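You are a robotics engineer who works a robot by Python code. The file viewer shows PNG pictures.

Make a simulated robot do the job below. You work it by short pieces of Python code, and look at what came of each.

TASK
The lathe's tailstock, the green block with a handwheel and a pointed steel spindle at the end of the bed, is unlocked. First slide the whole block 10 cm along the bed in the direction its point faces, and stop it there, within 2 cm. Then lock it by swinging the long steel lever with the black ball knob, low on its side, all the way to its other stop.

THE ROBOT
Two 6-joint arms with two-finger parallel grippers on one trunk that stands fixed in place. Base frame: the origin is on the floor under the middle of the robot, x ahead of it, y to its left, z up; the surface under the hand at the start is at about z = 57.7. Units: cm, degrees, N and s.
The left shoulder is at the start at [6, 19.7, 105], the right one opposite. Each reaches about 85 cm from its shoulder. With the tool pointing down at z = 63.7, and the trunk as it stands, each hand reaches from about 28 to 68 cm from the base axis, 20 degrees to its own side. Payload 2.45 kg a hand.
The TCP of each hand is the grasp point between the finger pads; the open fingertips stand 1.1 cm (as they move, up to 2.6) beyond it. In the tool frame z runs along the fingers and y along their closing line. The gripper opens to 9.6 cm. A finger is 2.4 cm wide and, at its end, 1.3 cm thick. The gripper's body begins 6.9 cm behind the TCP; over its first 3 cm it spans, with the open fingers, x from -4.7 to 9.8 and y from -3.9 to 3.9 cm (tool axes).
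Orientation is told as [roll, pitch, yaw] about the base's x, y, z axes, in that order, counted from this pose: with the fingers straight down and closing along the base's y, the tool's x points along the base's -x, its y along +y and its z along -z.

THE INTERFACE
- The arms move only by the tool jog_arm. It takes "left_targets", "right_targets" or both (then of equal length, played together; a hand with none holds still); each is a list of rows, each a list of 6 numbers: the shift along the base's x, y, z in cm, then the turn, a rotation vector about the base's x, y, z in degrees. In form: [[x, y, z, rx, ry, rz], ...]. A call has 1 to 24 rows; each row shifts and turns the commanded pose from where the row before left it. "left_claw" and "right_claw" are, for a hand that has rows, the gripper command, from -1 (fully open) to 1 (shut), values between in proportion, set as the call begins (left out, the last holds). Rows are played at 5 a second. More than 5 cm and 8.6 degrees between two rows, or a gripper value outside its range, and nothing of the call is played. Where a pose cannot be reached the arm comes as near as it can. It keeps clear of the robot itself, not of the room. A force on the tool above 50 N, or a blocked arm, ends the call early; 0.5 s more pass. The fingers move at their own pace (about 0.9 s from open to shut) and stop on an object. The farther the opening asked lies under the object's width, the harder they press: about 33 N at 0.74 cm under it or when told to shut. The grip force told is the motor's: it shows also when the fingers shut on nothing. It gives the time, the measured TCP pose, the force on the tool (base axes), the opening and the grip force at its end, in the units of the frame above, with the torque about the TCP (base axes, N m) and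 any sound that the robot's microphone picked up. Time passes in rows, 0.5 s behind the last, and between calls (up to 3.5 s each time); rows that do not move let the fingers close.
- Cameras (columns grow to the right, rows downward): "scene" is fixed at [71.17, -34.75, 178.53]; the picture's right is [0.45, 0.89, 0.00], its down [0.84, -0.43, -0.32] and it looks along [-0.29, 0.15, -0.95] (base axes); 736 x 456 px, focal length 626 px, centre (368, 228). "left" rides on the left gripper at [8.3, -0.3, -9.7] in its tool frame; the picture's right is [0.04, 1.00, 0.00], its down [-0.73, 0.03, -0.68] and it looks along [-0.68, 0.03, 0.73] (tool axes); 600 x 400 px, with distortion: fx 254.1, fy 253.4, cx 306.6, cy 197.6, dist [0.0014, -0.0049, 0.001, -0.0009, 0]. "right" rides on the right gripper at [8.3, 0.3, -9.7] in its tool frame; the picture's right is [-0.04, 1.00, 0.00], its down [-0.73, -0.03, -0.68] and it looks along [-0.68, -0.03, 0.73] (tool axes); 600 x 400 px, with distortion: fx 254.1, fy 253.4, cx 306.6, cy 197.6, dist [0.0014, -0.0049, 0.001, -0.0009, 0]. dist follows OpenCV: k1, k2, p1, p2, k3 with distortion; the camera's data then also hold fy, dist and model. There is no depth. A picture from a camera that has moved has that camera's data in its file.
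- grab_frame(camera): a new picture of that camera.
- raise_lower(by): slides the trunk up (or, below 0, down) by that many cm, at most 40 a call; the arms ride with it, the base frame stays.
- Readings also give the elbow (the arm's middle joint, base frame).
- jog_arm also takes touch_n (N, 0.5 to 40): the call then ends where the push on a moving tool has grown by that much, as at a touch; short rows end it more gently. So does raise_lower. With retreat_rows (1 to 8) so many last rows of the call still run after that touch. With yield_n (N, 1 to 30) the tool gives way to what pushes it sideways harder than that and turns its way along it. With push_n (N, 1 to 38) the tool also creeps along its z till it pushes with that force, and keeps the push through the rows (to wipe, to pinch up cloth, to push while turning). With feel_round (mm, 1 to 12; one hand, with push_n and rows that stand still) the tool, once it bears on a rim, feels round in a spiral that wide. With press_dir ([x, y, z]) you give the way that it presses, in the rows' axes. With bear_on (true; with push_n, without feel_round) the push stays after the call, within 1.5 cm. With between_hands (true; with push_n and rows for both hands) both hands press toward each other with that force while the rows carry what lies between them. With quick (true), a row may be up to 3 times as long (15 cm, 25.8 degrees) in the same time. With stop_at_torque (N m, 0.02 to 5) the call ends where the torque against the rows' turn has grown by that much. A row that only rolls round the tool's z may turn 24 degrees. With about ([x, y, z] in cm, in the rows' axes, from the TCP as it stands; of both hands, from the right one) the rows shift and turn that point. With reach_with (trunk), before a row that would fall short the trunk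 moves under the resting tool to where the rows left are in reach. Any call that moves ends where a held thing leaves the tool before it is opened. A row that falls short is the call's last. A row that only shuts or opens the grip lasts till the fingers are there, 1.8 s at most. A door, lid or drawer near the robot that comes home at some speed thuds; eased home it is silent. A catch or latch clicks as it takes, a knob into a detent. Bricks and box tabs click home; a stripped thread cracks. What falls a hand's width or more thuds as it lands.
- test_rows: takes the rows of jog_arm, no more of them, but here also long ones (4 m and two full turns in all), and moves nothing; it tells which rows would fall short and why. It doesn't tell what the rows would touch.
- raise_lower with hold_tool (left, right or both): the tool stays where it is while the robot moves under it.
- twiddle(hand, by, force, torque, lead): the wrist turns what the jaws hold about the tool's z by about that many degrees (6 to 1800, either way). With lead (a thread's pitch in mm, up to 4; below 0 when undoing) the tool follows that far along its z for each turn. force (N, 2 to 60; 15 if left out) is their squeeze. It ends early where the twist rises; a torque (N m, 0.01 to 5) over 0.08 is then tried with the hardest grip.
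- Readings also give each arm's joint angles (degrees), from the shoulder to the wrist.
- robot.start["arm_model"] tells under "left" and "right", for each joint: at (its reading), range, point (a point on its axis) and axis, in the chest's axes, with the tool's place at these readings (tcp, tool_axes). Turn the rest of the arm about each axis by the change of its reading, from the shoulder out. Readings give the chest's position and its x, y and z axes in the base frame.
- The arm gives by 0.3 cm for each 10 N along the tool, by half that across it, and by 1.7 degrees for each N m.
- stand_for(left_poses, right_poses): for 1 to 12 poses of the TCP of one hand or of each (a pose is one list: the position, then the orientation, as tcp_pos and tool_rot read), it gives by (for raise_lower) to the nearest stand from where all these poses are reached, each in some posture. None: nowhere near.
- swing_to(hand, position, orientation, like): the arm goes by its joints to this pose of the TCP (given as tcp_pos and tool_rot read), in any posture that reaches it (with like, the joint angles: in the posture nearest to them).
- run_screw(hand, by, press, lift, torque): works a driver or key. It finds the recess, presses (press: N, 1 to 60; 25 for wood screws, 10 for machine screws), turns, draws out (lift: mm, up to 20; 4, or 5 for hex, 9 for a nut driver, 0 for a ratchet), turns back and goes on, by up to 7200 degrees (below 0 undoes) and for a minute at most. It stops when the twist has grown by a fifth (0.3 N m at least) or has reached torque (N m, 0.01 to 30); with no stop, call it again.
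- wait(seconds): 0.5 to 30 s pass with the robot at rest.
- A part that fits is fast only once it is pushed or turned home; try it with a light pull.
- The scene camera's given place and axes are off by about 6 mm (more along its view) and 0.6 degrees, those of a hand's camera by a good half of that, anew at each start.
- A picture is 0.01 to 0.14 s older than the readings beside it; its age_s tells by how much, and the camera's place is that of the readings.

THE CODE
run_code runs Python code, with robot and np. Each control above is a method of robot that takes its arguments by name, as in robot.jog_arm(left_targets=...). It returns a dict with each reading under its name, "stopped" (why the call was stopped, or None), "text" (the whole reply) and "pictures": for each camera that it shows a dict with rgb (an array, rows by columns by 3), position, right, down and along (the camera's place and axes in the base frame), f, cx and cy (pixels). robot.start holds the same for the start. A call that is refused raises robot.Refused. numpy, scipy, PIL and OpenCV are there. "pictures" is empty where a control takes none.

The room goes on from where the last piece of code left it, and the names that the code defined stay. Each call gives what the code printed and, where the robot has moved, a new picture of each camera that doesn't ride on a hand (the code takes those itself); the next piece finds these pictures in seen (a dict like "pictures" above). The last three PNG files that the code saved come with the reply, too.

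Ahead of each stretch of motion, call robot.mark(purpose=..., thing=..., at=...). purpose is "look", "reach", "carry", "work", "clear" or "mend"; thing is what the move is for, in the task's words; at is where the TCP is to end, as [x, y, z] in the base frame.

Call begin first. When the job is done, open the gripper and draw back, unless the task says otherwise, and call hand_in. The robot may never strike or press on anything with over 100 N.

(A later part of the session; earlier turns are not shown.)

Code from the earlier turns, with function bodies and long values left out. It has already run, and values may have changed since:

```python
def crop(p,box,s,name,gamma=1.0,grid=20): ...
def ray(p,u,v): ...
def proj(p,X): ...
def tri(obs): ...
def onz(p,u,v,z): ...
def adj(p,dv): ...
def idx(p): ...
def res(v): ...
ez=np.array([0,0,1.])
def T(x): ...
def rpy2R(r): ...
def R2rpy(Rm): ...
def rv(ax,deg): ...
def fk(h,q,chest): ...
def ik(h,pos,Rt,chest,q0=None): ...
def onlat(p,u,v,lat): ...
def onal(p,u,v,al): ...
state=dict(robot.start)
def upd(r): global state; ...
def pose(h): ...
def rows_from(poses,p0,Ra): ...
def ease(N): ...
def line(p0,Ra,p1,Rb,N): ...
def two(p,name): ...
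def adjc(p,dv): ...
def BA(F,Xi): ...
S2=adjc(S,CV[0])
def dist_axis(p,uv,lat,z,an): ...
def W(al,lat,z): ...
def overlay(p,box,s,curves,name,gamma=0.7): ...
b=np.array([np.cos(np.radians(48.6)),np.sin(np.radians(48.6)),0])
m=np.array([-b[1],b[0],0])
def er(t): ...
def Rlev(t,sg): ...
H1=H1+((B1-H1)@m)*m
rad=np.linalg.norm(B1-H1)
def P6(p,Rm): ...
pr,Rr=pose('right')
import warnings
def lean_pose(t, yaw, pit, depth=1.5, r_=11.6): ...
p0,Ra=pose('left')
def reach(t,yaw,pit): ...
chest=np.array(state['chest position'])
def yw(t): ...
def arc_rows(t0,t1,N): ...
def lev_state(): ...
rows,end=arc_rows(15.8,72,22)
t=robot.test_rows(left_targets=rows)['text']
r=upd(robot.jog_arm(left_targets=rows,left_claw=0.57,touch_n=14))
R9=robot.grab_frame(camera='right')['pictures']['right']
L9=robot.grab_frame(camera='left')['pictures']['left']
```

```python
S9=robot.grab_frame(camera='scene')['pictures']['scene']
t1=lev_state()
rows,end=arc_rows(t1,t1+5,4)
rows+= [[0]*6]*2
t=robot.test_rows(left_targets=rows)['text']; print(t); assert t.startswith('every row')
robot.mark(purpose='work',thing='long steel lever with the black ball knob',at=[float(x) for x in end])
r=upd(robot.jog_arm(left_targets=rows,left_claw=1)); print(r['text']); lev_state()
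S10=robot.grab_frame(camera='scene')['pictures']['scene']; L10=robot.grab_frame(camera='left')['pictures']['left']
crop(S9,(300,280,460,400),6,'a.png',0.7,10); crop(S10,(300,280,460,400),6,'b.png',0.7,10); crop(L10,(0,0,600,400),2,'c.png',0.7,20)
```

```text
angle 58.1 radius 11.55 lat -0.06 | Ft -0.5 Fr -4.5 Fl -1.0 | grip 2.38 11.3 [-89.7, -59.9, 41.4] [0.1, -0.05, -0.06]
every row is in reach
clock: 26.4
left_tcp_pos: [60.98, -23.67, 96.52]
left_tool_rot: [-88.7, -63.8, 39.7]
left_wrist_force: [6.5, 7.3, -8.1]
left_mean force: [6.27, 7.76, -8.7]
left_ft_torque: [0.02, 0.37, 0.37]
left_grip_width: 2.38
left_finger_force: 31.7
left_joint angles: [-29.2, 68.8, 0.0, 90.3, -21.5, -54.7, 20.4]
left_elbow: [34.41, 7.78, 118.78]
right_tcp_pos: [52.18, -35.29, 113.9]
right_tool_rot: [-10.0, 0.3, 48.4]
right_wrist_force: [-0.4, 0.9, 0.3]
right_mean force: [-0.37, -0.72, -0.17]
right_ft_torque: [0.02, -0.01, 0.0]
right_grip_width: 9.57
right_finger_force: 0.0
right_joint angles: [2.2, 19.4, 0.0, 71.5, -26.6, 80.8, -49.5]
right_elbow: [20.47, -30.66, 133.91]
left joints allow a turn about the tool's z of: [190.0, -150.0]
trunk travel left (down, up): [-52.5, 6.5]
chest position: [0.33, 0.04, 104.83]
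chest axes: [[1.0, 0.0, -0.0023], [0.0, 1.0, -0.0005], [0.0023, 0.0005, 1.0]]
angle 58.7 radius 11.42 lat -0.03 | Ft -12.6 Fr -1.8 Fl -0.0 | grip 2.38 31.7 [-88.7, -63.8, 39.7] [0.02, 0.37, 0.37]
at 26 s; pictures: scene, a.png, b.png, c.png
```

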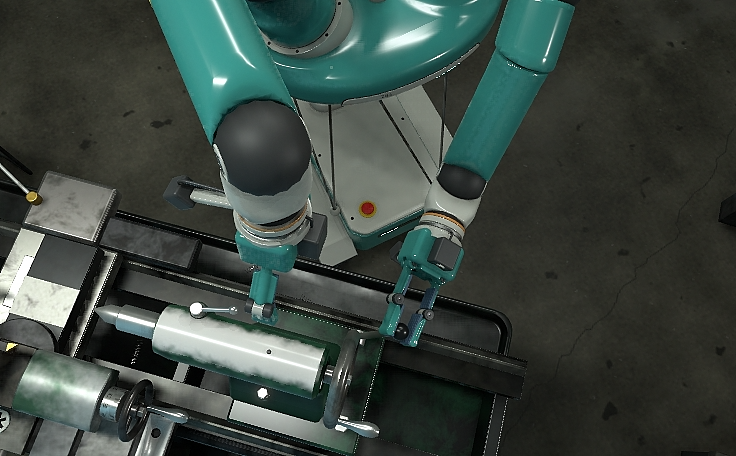

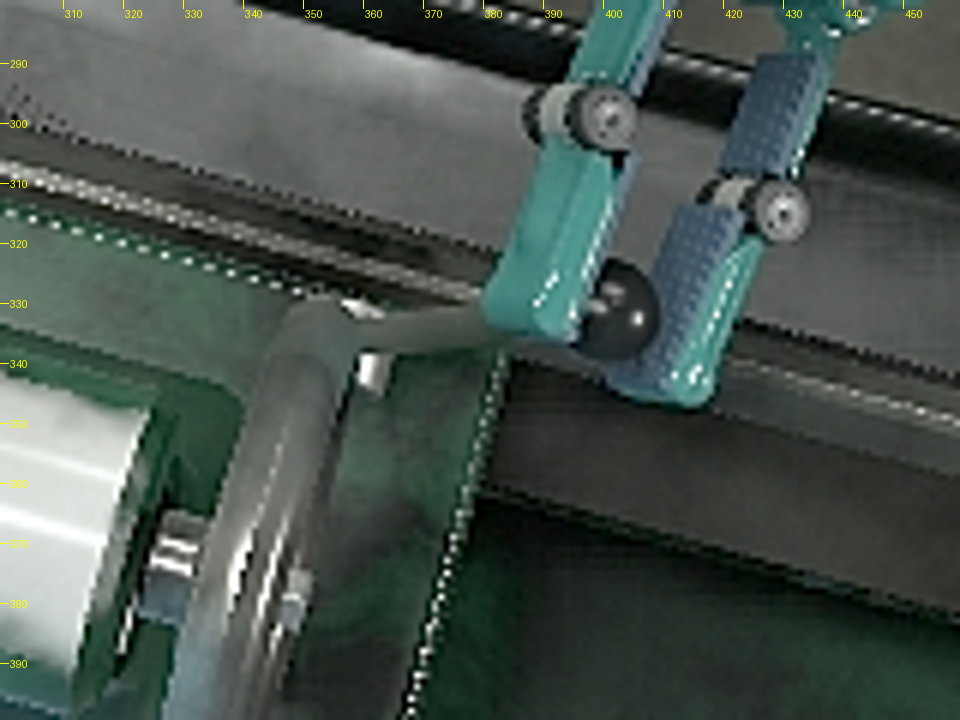

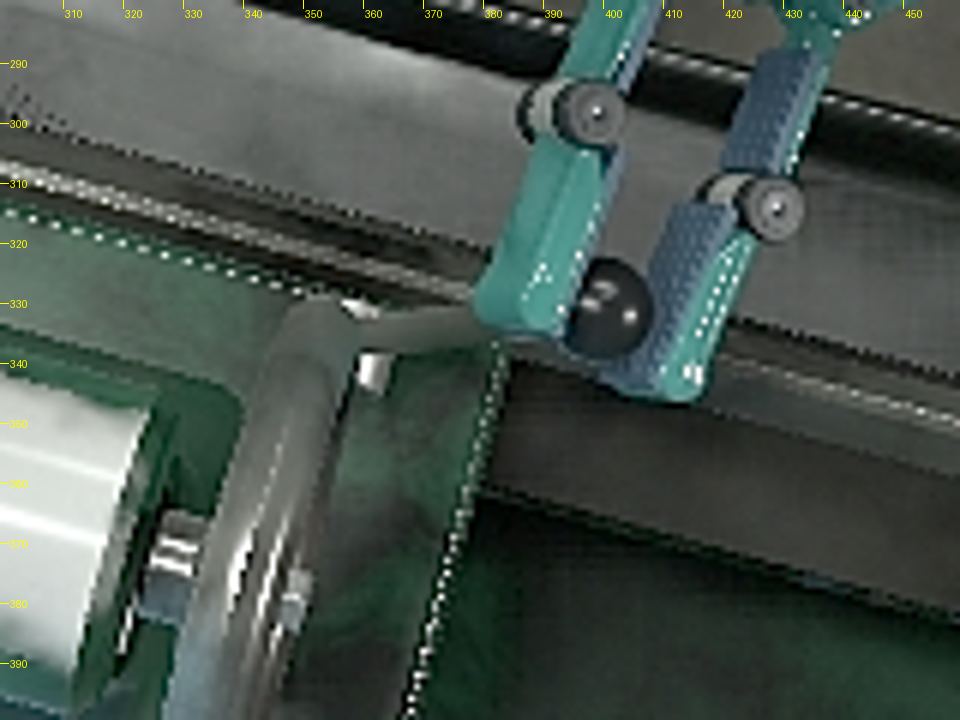

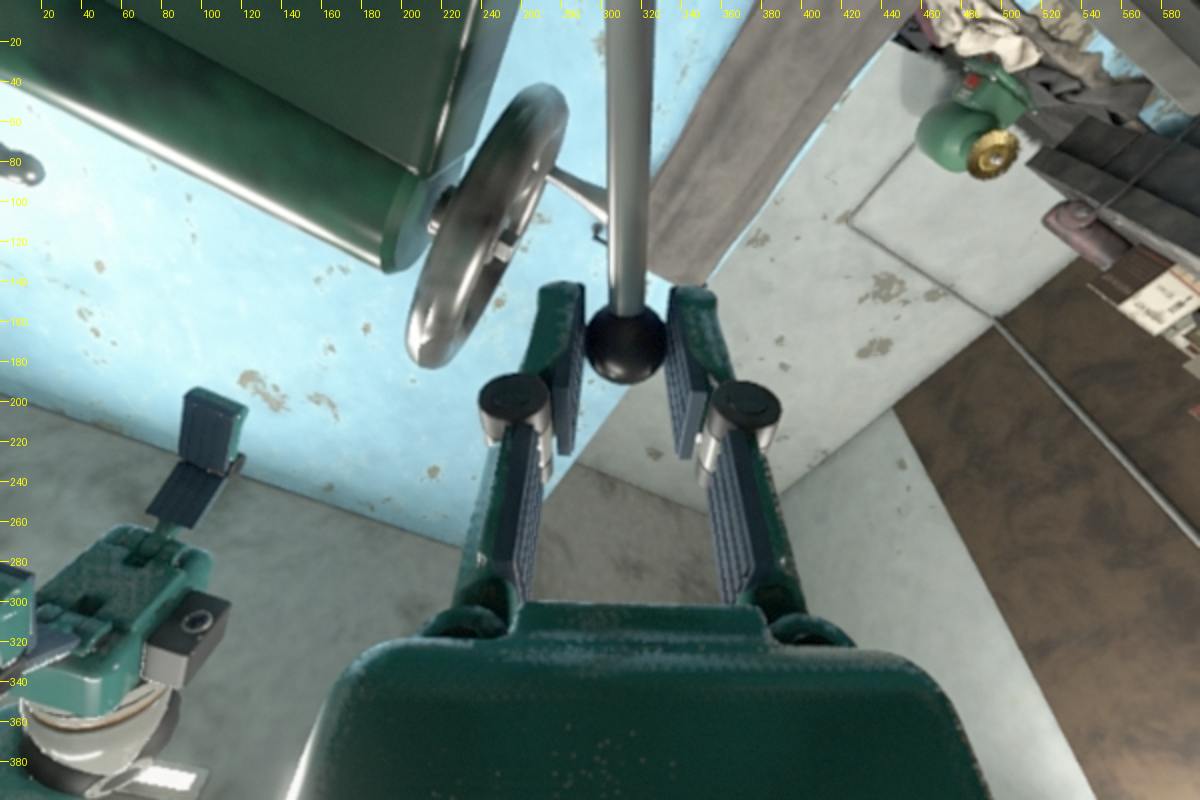

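```python
rows,end=arc_rows(t1+5,t1+10,4)
rows+= [[0]*6]*2
t=robot.test_rows(left_targets=rows)['text']; print(t); assert t.startswith('every row')
robot.mark(purpose='work',thing='long steel lever with the black ball knob',at=[float(x) for x in end])
r=upd(robot.jog_arm(left_targets=rows)); print(r['text']); lev_state()
S11=robot.grab_frame(camera='scene')['pictures']['scene']; L11=robot.grab_frame(camera='left')['pictures']['left']
crop(S11,(300,280,460,400),6,'b.png',0.7,10); crop(L11,(0,0,600,400),2,'c.png',0.7,20)
```

```text
every row is in reach
clock: 27.7
left_tcp_pos: [60.56, -24.12, 96.92]
left_tool_rot: [-87.6, -68.8, 37.2]
left_wrist_force: [10.5, 10.9, -12.0]
left_mean force: [9.83, 11.35, -11.85]
left_ft_torque: [0.07, 0.38, 0.41]
left_grip_width: 2.38
left_finger_force: 31.3
left_joint angles: [-29.3, 68.3, 0.0, 90.3, -23.4, -53.9, 16.5]
left_elbow: [34.25, 7.87, 119.01]
right_tcp_pos: [52.29, -35.26, 113.91]
right_tool_rot: [-10.0, 0.3, 48.4]
right_wrist_force: [0.1, 1.0, -0.2]
right_mean force: [-0.11, 0.19, -0.04]
right_ft_torque: [0.03, 0.0, 0.04]
right_grip_width: 9.57
right_finger_force: 0.0
right_joint angles: [2.1, 19.4, 0.0, 71.4, -26.6, 80.9, -49.5]
right_elbow: [20.47, -30.66, 133.91]
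left joints allow a turn about the tool's z of: [190.0, -150.0]
trunk travel left (down, up): [-52.5, 6.5]
chest position: [0.31, 0.01, 104.79]
chest axes: [[1.0, 0.0, -0.003], [0.0, 1.0, -0.0008], [0.003, 0.0008, 1.0]]
angle 62.5 radius 11.44 lat -0.01 | Ft -19.0 Fr -3.7 Fl -0.7 | grip 2.38 31.3 [-87.6, -68.8, 37.2] [0.07, 0.38, 0.41]
at 28 s; pictures: scene, b.png, c.png
```

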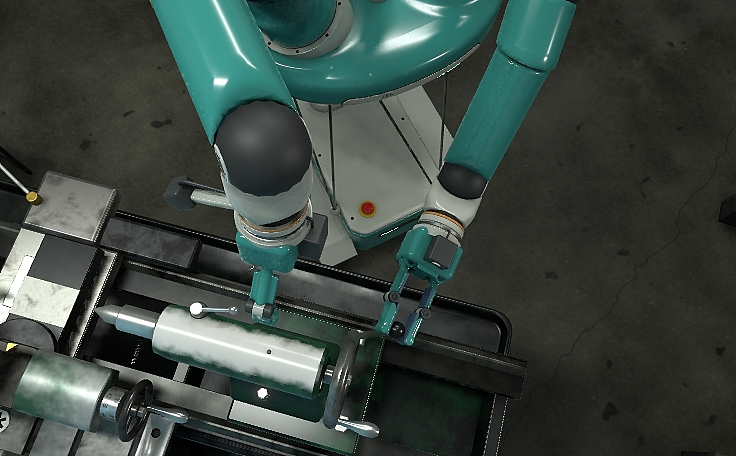

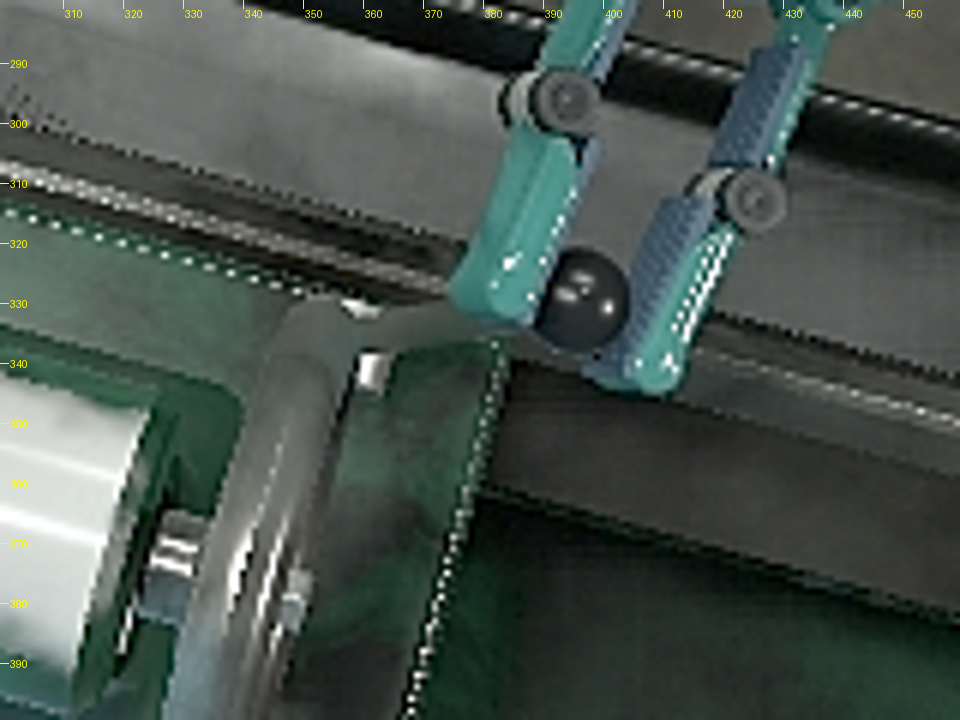

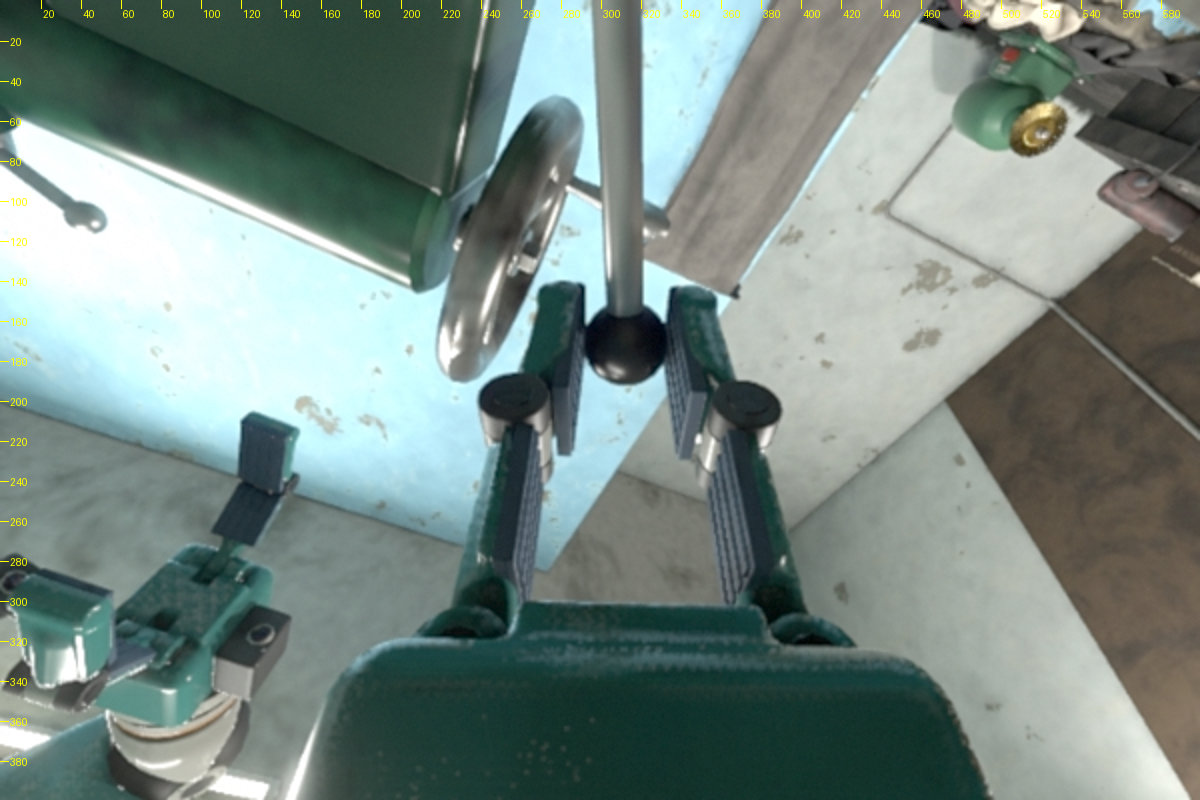

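```python
def arc2(ta,tb,oa,ob,N):
    ps=[]
    for t,o in zip(np.linspace(ta,tb,N+1),np.linspace(oa,ob,N+1)):
        _,Rm=lean_pose(o,yw(o),0); ps.append((H1+11.6*er(t)-1.5*Rm[:,2],Rm))
    return rows_from(ps[1:],*ps[0]),ps[-1][0]
rows,end=arc2(t1+10,86,t1+10,81,12)
t=robot.test_rows(left_targets=rows)['text']; print(t); assert t.startswith('every row')
robot.mark(purpose='work',thing='long steel lever with the black ball knob',at=[float(x) for x in end])
r=upd(robot.jog_arm(left_targets=rows,touch_n=20)); print(r['text']); lev_state()
S12=robot.grab_frame(camera='scene')['pictures']['scene']; L12=robot.grab_frame(camera='left')['pictures']['left'];R12=robot.grab_frame(camera='right')['pictures']['right']
crop(R12,(200,60,440,260),5,'a.png',0.7,10);crop(S12,(300,280,460,400),6,'b.png',0.7,10); crop(L12,(0,0,600,400),2,'c.png',0.7,20)
```

```text
every row is in reach
clock: 30.5
left_tcp_pos: [58.66, -25.87, 97.82]
left_tool_rot: [-85.5, -81.2, 30.1]
left_wrist_force: [17.7, 24.6, -11.4]
left_ft_torque: [0.05, 0.31, 0.63]
left_grip_width: 2.38
left_finger_force: 31.9
left_joint angles: [-30.6, 67.7, 0.0, 90.1, -27.8, -52.9, 7.2]
left_elbow: [34.01, 7.49, 119.52]
right_tcp_pos: [52.26, -35.06, 113.85]
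right_tool_rot: [-9.9, 0.3, 48.4]
right_wrist_force: [0.3, 1.3, -0.7]
right_ft_torque: [-0.02, 0.0, 0.03]
right_grip_width: 9.57
right_finger_force: 0.2
right_joint angles: [2.2, 19.4, 0.0, 71.4, -26.6, 80.8, -49.5]
right_elbow: [20.47, -30.66, 133.91]
left joints allow a turn about the tool's z of: [180.0, -160.0]
trunk travel left (down, up): [-52.5, 6.5]
chest position: [0.33, 0.25, 104.83]
chest axes: [[1.0, 0.0001, -0.0038], [-0.0001, 1.0, -0.0021], [0.0038, 0.0021, 1.0]]
angle 76.8 radius 11.35 lat 0.29 | Ft -32.0 Fr -4.2 Fl 3.0 | grip 2.38 31.9 [-85.5, -81.2, 30.1] [0.05, 0.31, 0.63]
at 31 s; pictures: scene, a.png, b.png, c.png
```

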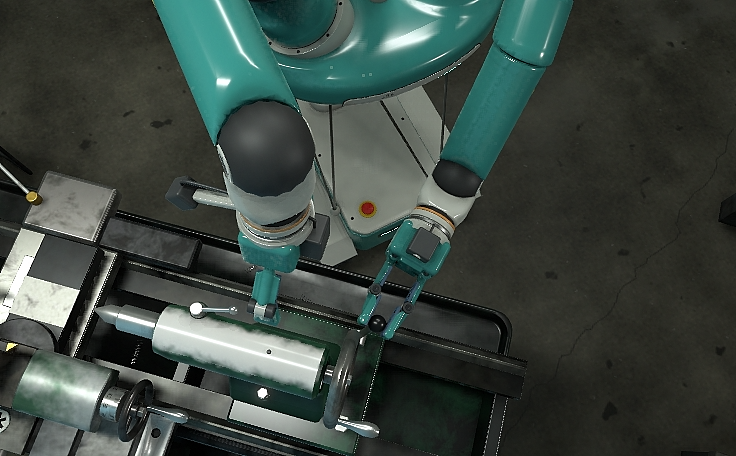

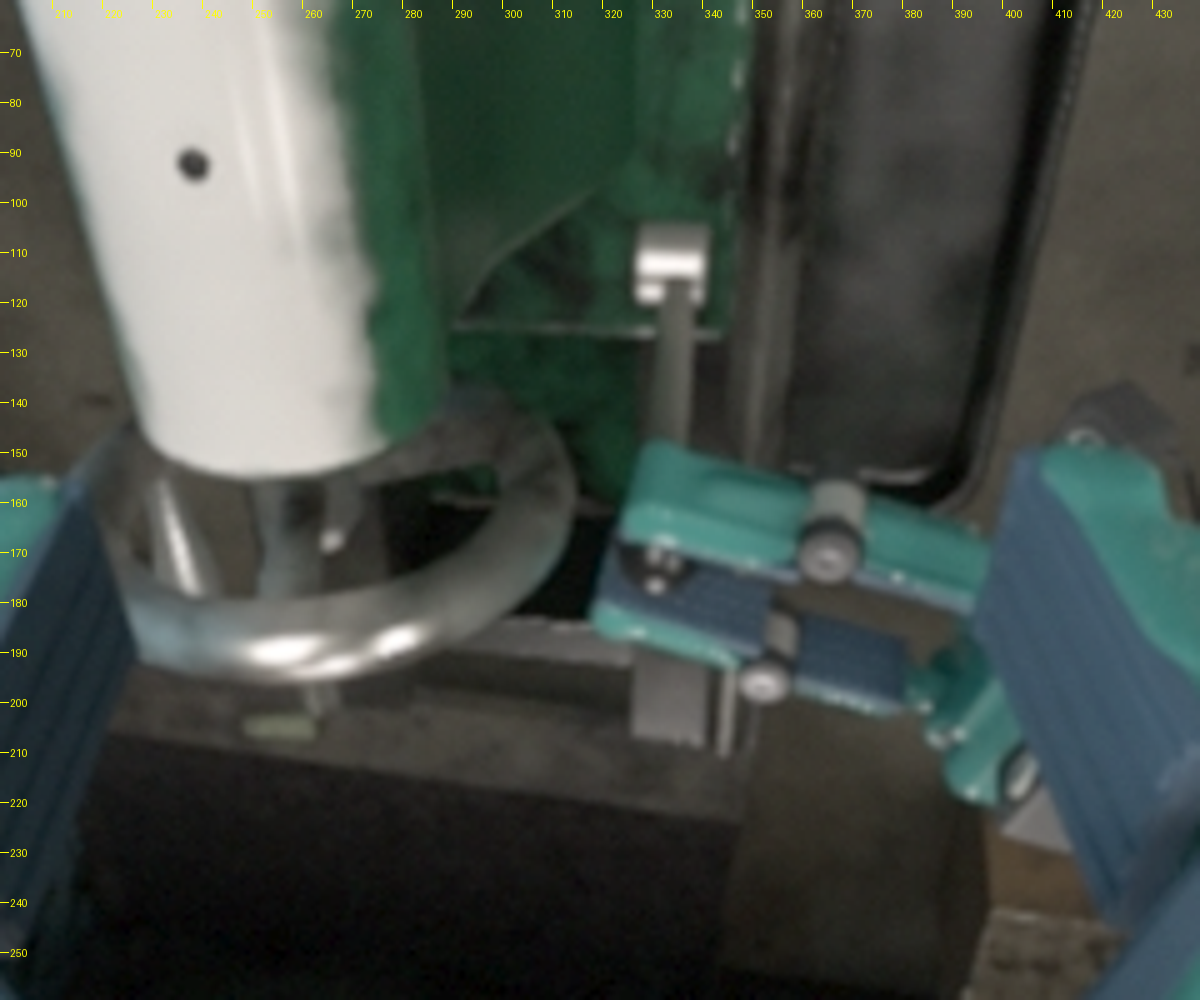

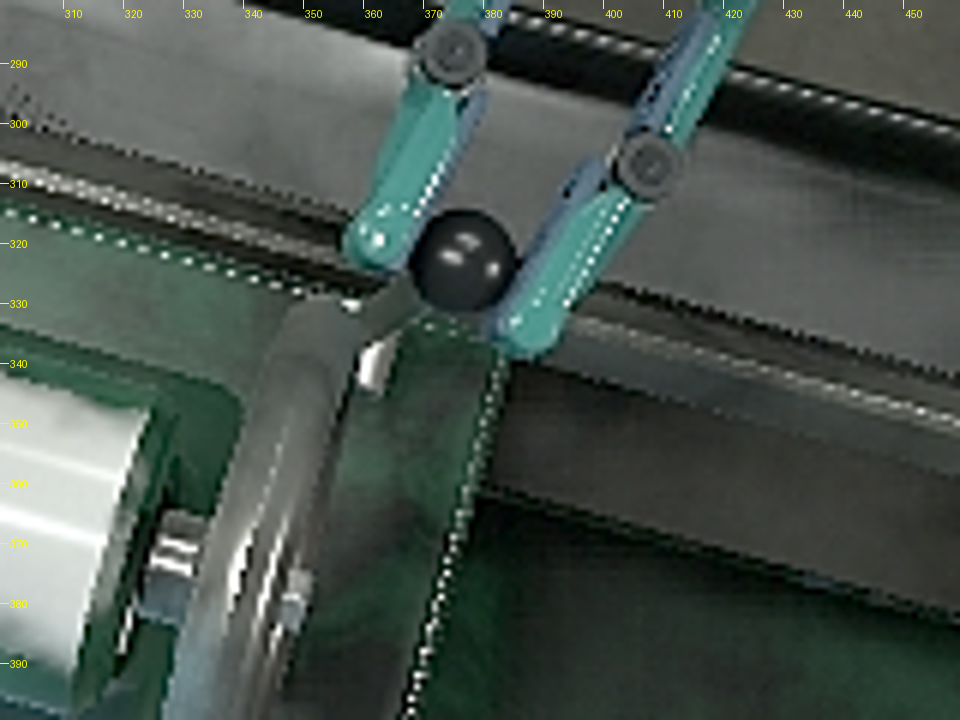

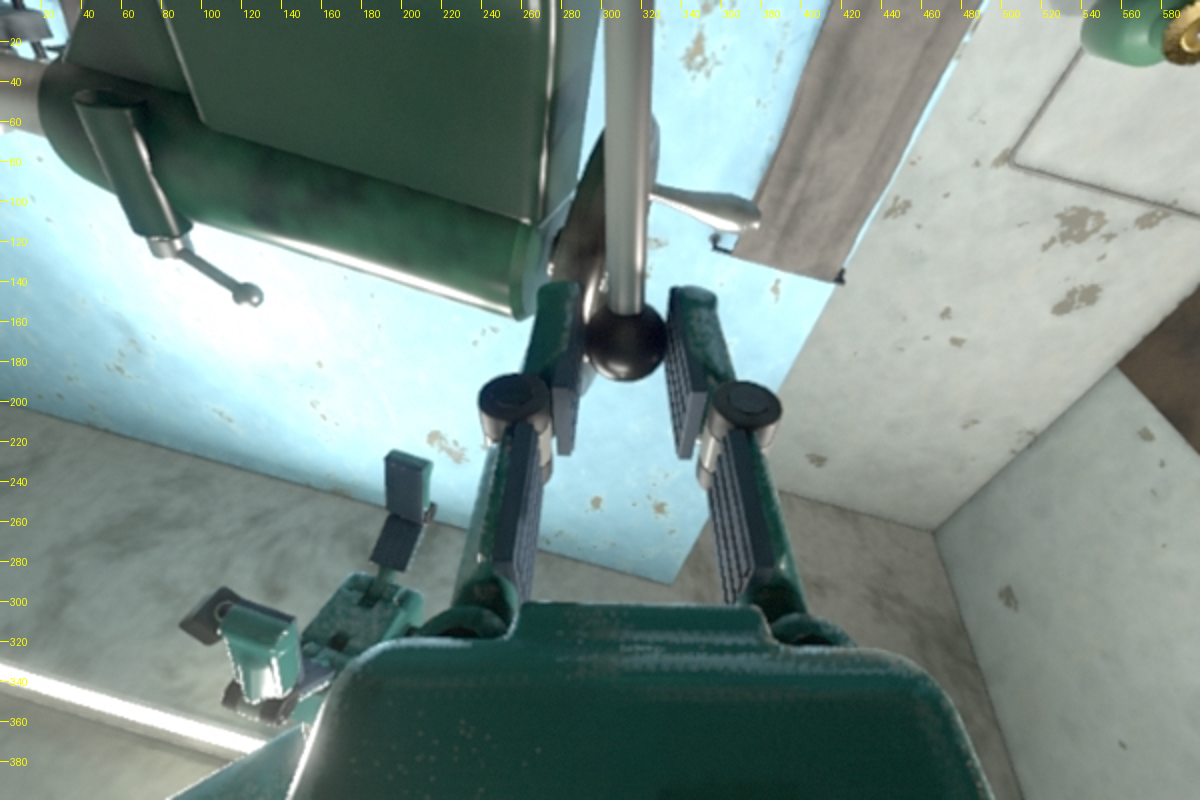

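```python
def ball_angle(u,v):
    P_=onlat(S2,u,v,7.2); o,d=ray(S2,u,v)
    ts=np.linspace(0,120,1201); e=[np.linalg.norm(proj(S2,H1+rad*er(t))-[u,v]) for t in ts]; i=np.argmin(e); return ts[i],round(e[i],1)
print([ball_angle(*uv) for uv in [(433.7,348.5),(401,331),(400,330.6),(396,329.2),(376.8,322.7)]])
rows=[[float(x) for x in np.r_[0.18*er(77+90),0,0,0]]]*4+[[0]*6]*2
t=robot.test_rows(left_targets=rows)['text']; print(t); assert t.startswith('every row')
robot.mark(purpose='work',thing='long steel lever with the black ball knob',at=[float(x) for x in pose('left')[0]+0.72*er(167)])
r=upd(robot.jog_arm(left_targets=rows)); print(r['text']); lev_state()
S13=robot.grab_frame(camera='scene')['pictures']['scene']; L13=robot.grab_frame(camera='left')['pictures']['left']
crop(S13,(300,280,460,400),6,'b.png',0.7,10); crop(L13,(0,0,600,400),2,'c.png',0.7,20)
```

```text
[(np.float64(18.3), np.float64(0.3)), (np.float64(59.1), np.float64(1.0)), (np.float64(59.800000000000004), np.float64(1.0)), (np.float64(62.900000000000006), np.float64(0.9)), (np.float64(76.5), np.float64(1.0))]
every row is in reach
clock: 31.8
left_tcp_pos: [58.66, -25.87, 97.81]
left_tool_rot: [-85.6, -81.5, 30.3]
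left_wrist_force: [21.2, 30.3, -12.7]
left_mean force: [22.05, 29.91, -12.96]
left_ft_torque: [0.06, 0.21, 0.53]
left_grip_width: 2.38
left_finger_force: 31.7
left_joint angles: [-30.8, 67.7, 0.0, 90.2, -27.5, -52.9, 6.9]
left_elbow: [33.89, 7.48, 119.48]
right_tcp_pos: [52.31, -35.01, 113.86]
right_tool_rot: [-9.9, 0.3, 48.4]
right_wrist_force: [0.6, -0.5, -1.0]
right_mean force: [-0.07, 0.33, 0.11]
right_ft_torque: [0.01, 0.0, 0.02]
right_grip_width: 9.57
right_finger_force: 0.0
right_joint angles: [2.2, 19.3, 0.0, 71.5, -26.6, 80.8, -49.5]
right_elbow: [20.3, -30.42, 133.61]
left joints allow a turn about the tool's z of: [180.0, -160.0]
trunk travel left (down, up): [-52.5, 6.5]
chest position: [0.37, 0.21, 104.9]
chest axes: [[1.0, 0.0001, -0.0045], [-0.0001, 1.0, -0.0027], [0.0045, 0.0027, 1.0]]
angle 76.8 radius 11.34 lat 0.29 | Ft -38.7 Fr -4.0 Fl 4.1 | grip 2.38 31.7 [-85.6, -81.5, 30.3] [0.06, 0.21, 0.53]
at 32 s; pictures: scene, b.png, c.png
```

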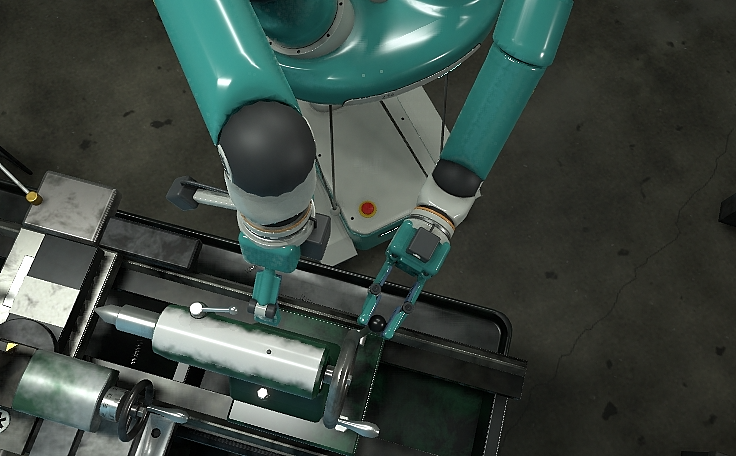

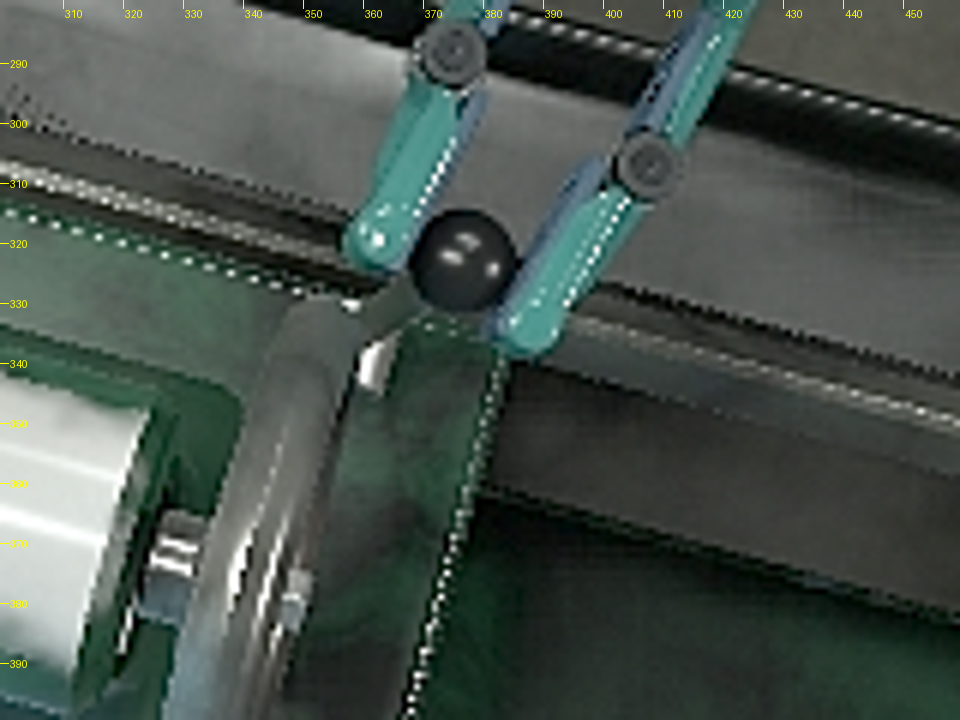

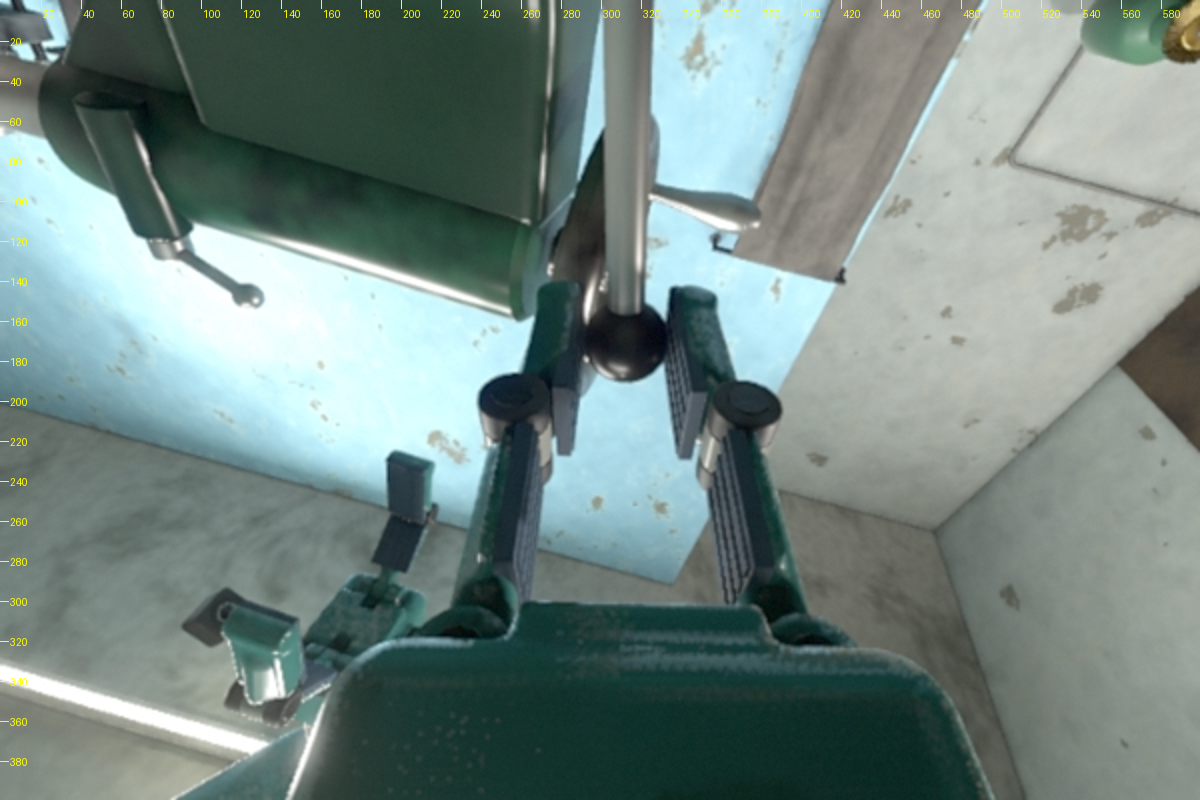

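```python
cmd=H1+11.6*er(86)+0.72*er(167); tg=H1+11.45*er(77.8)
d=tg-cmd; print(d,np.linalg.norm(d))
p0,Ra=pose('left'); back=-Ra[:,2]
end=p0+12*back
robot.mark(purpose='clear',thing='long steel lever with the black ball knob',at=[float(x) for x in end])
rows=[[float(x) for x in np.r_[d*s,0,0,0]] for s in (0.3,0.4,0.3)]
r=upd(robot.jog_arm(left_targets=rows)); print(r['stopped']); lev_state()
f=np.array(r['left_wrist_force'])
if r['stopped'] is None and np.linalg.norm(f)<14:
    rows=[[0]*6,[0]*6]+[[float(x) for x in np.r_[back*s,0,0,0]] for s in (0.6,1.6,2.6,3.0,2.4,1.3,0.5)]
    t=robot.test_rows(left_targets=rows)['text']; print(t)
    if t.startswith('every row'):
        r=upd(robot.jog_arm(left_targets=rows,left_claw=-1)); print(r['text'])
S14=robot.grab_frame(camera='scene')['pictures']['scene']; L14=robot.grab_frame(camera='left')['pictures']['left']
crop(S14,(300,280,460,400),6,'a.png',0.7,10);crop(S14,(60,260,460,456),4,'b.png',0.6,20); crop(L14,(0,0,600,400),2,'c.png',0.7,20)
```

```text
[ 1.52897966  1.734287   -0.54229575] 2.3747873370588675
None
angle 76.7 radius 11.35 lat 0.29 | Ft -1.9 Fr -1.5 Fl 1.0 | grip 2.38 31.8 [-88.9, -82.5, 31.7] [-0.04, 0.18, 0.31]
every row is in reach
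clock: 36.2
left_tcp_pos: [52.11, -15.94, 97.82]
left_tool_rot: [-86.3, -82.8, 28.5]
left_wrist_force: [-0.2, 0.8, -0.4]
left_ft_torque: [0.0, 0.0, 0.02]
left_grip_width: 9.58
left_finger_force: 0.1
left_joint angles: [-21.7, 56.2, 0.0, 116.8, -35.7, -66.9, 0.4]
left_elbow: [33.98, 14.66, 123.36]
right_tcp_pos: [51.99, -35.29, 113.86]
right_tool_rot: [-10.1, 0.1, 48.4]
right_wrist_force: [0.3, 0.1, 0.0]
right_ft_torque: [-0.01, 0.01, 0.02]
right_grip_width: 9.57
right_finger_force: 0.0
right_joint angles: [2.2, 19.4, 0.0, 71.5, -26.6, 80.7, -49.5]
right_elbow: [20.52, -30.93, 133.16]
left joints allow a turn about the tool's z of: [170.0, -170.0]
trunk travel left (down, up): [-52.5, 6.5]
chest position: [0.0, -0.01, 104.95]
chest axes: [[1.0, 0.0001, -0.0006], [-0.0001, 1.0, 0.0], [0.0006, 0.0, 1.0]]
at 36 s; pictures: scene, a.png, b.png, c.png
```

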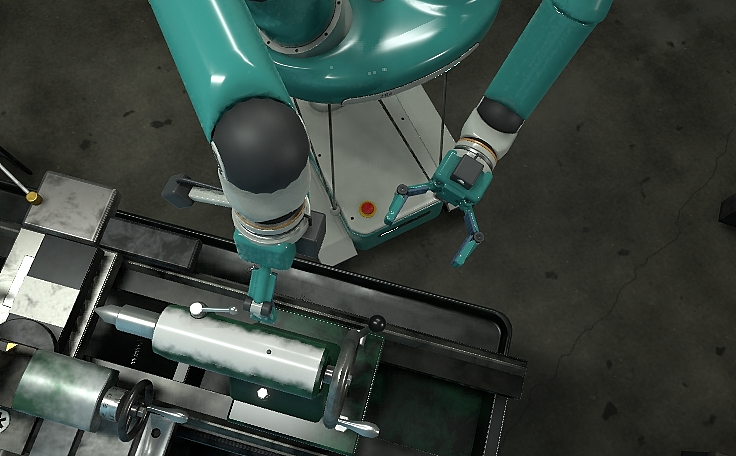

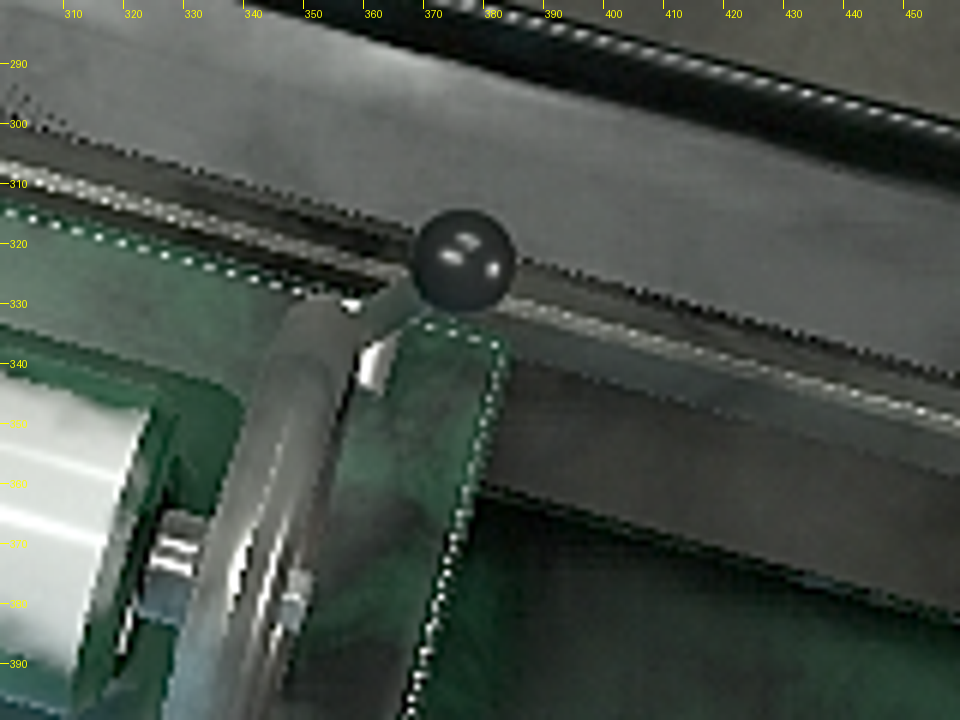

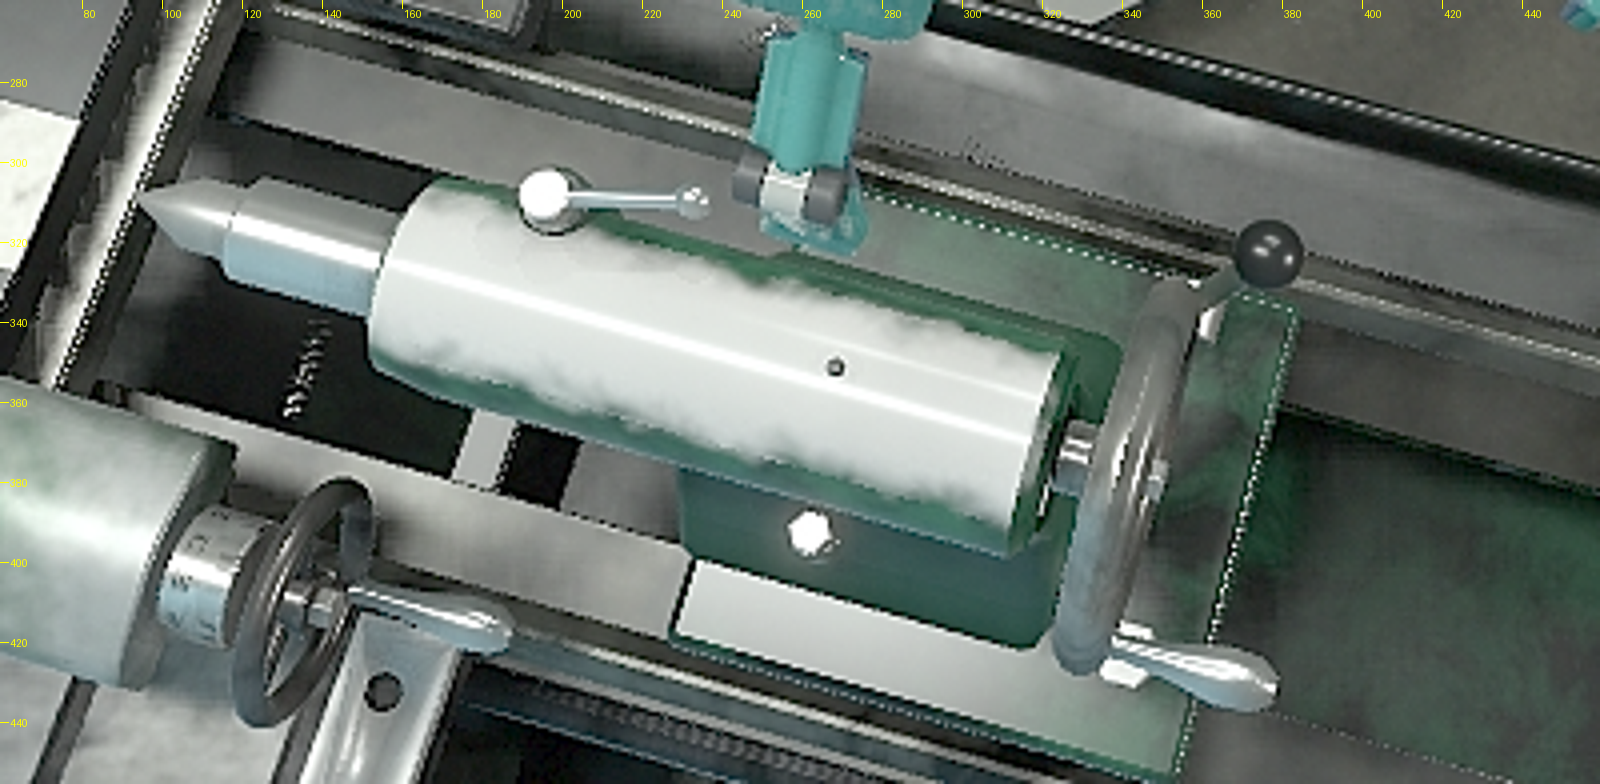

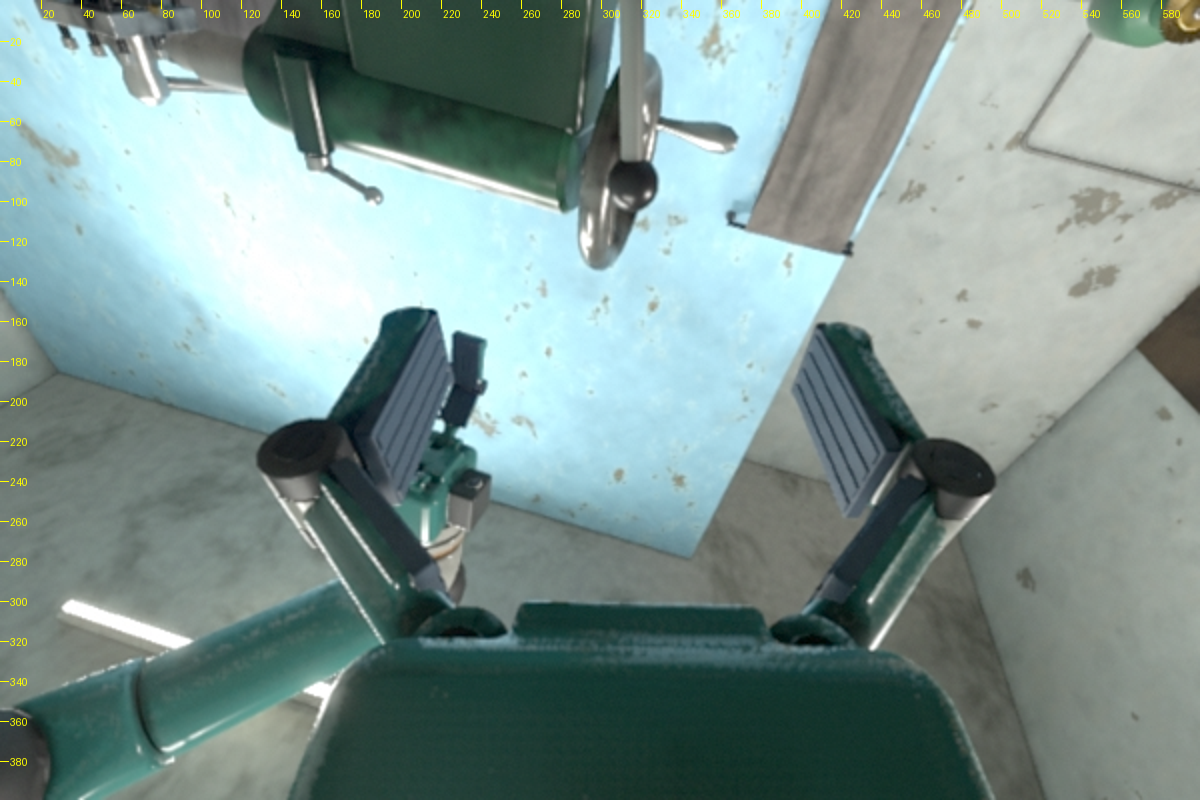

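Request:
hand_in()

```text
Handed in.
```

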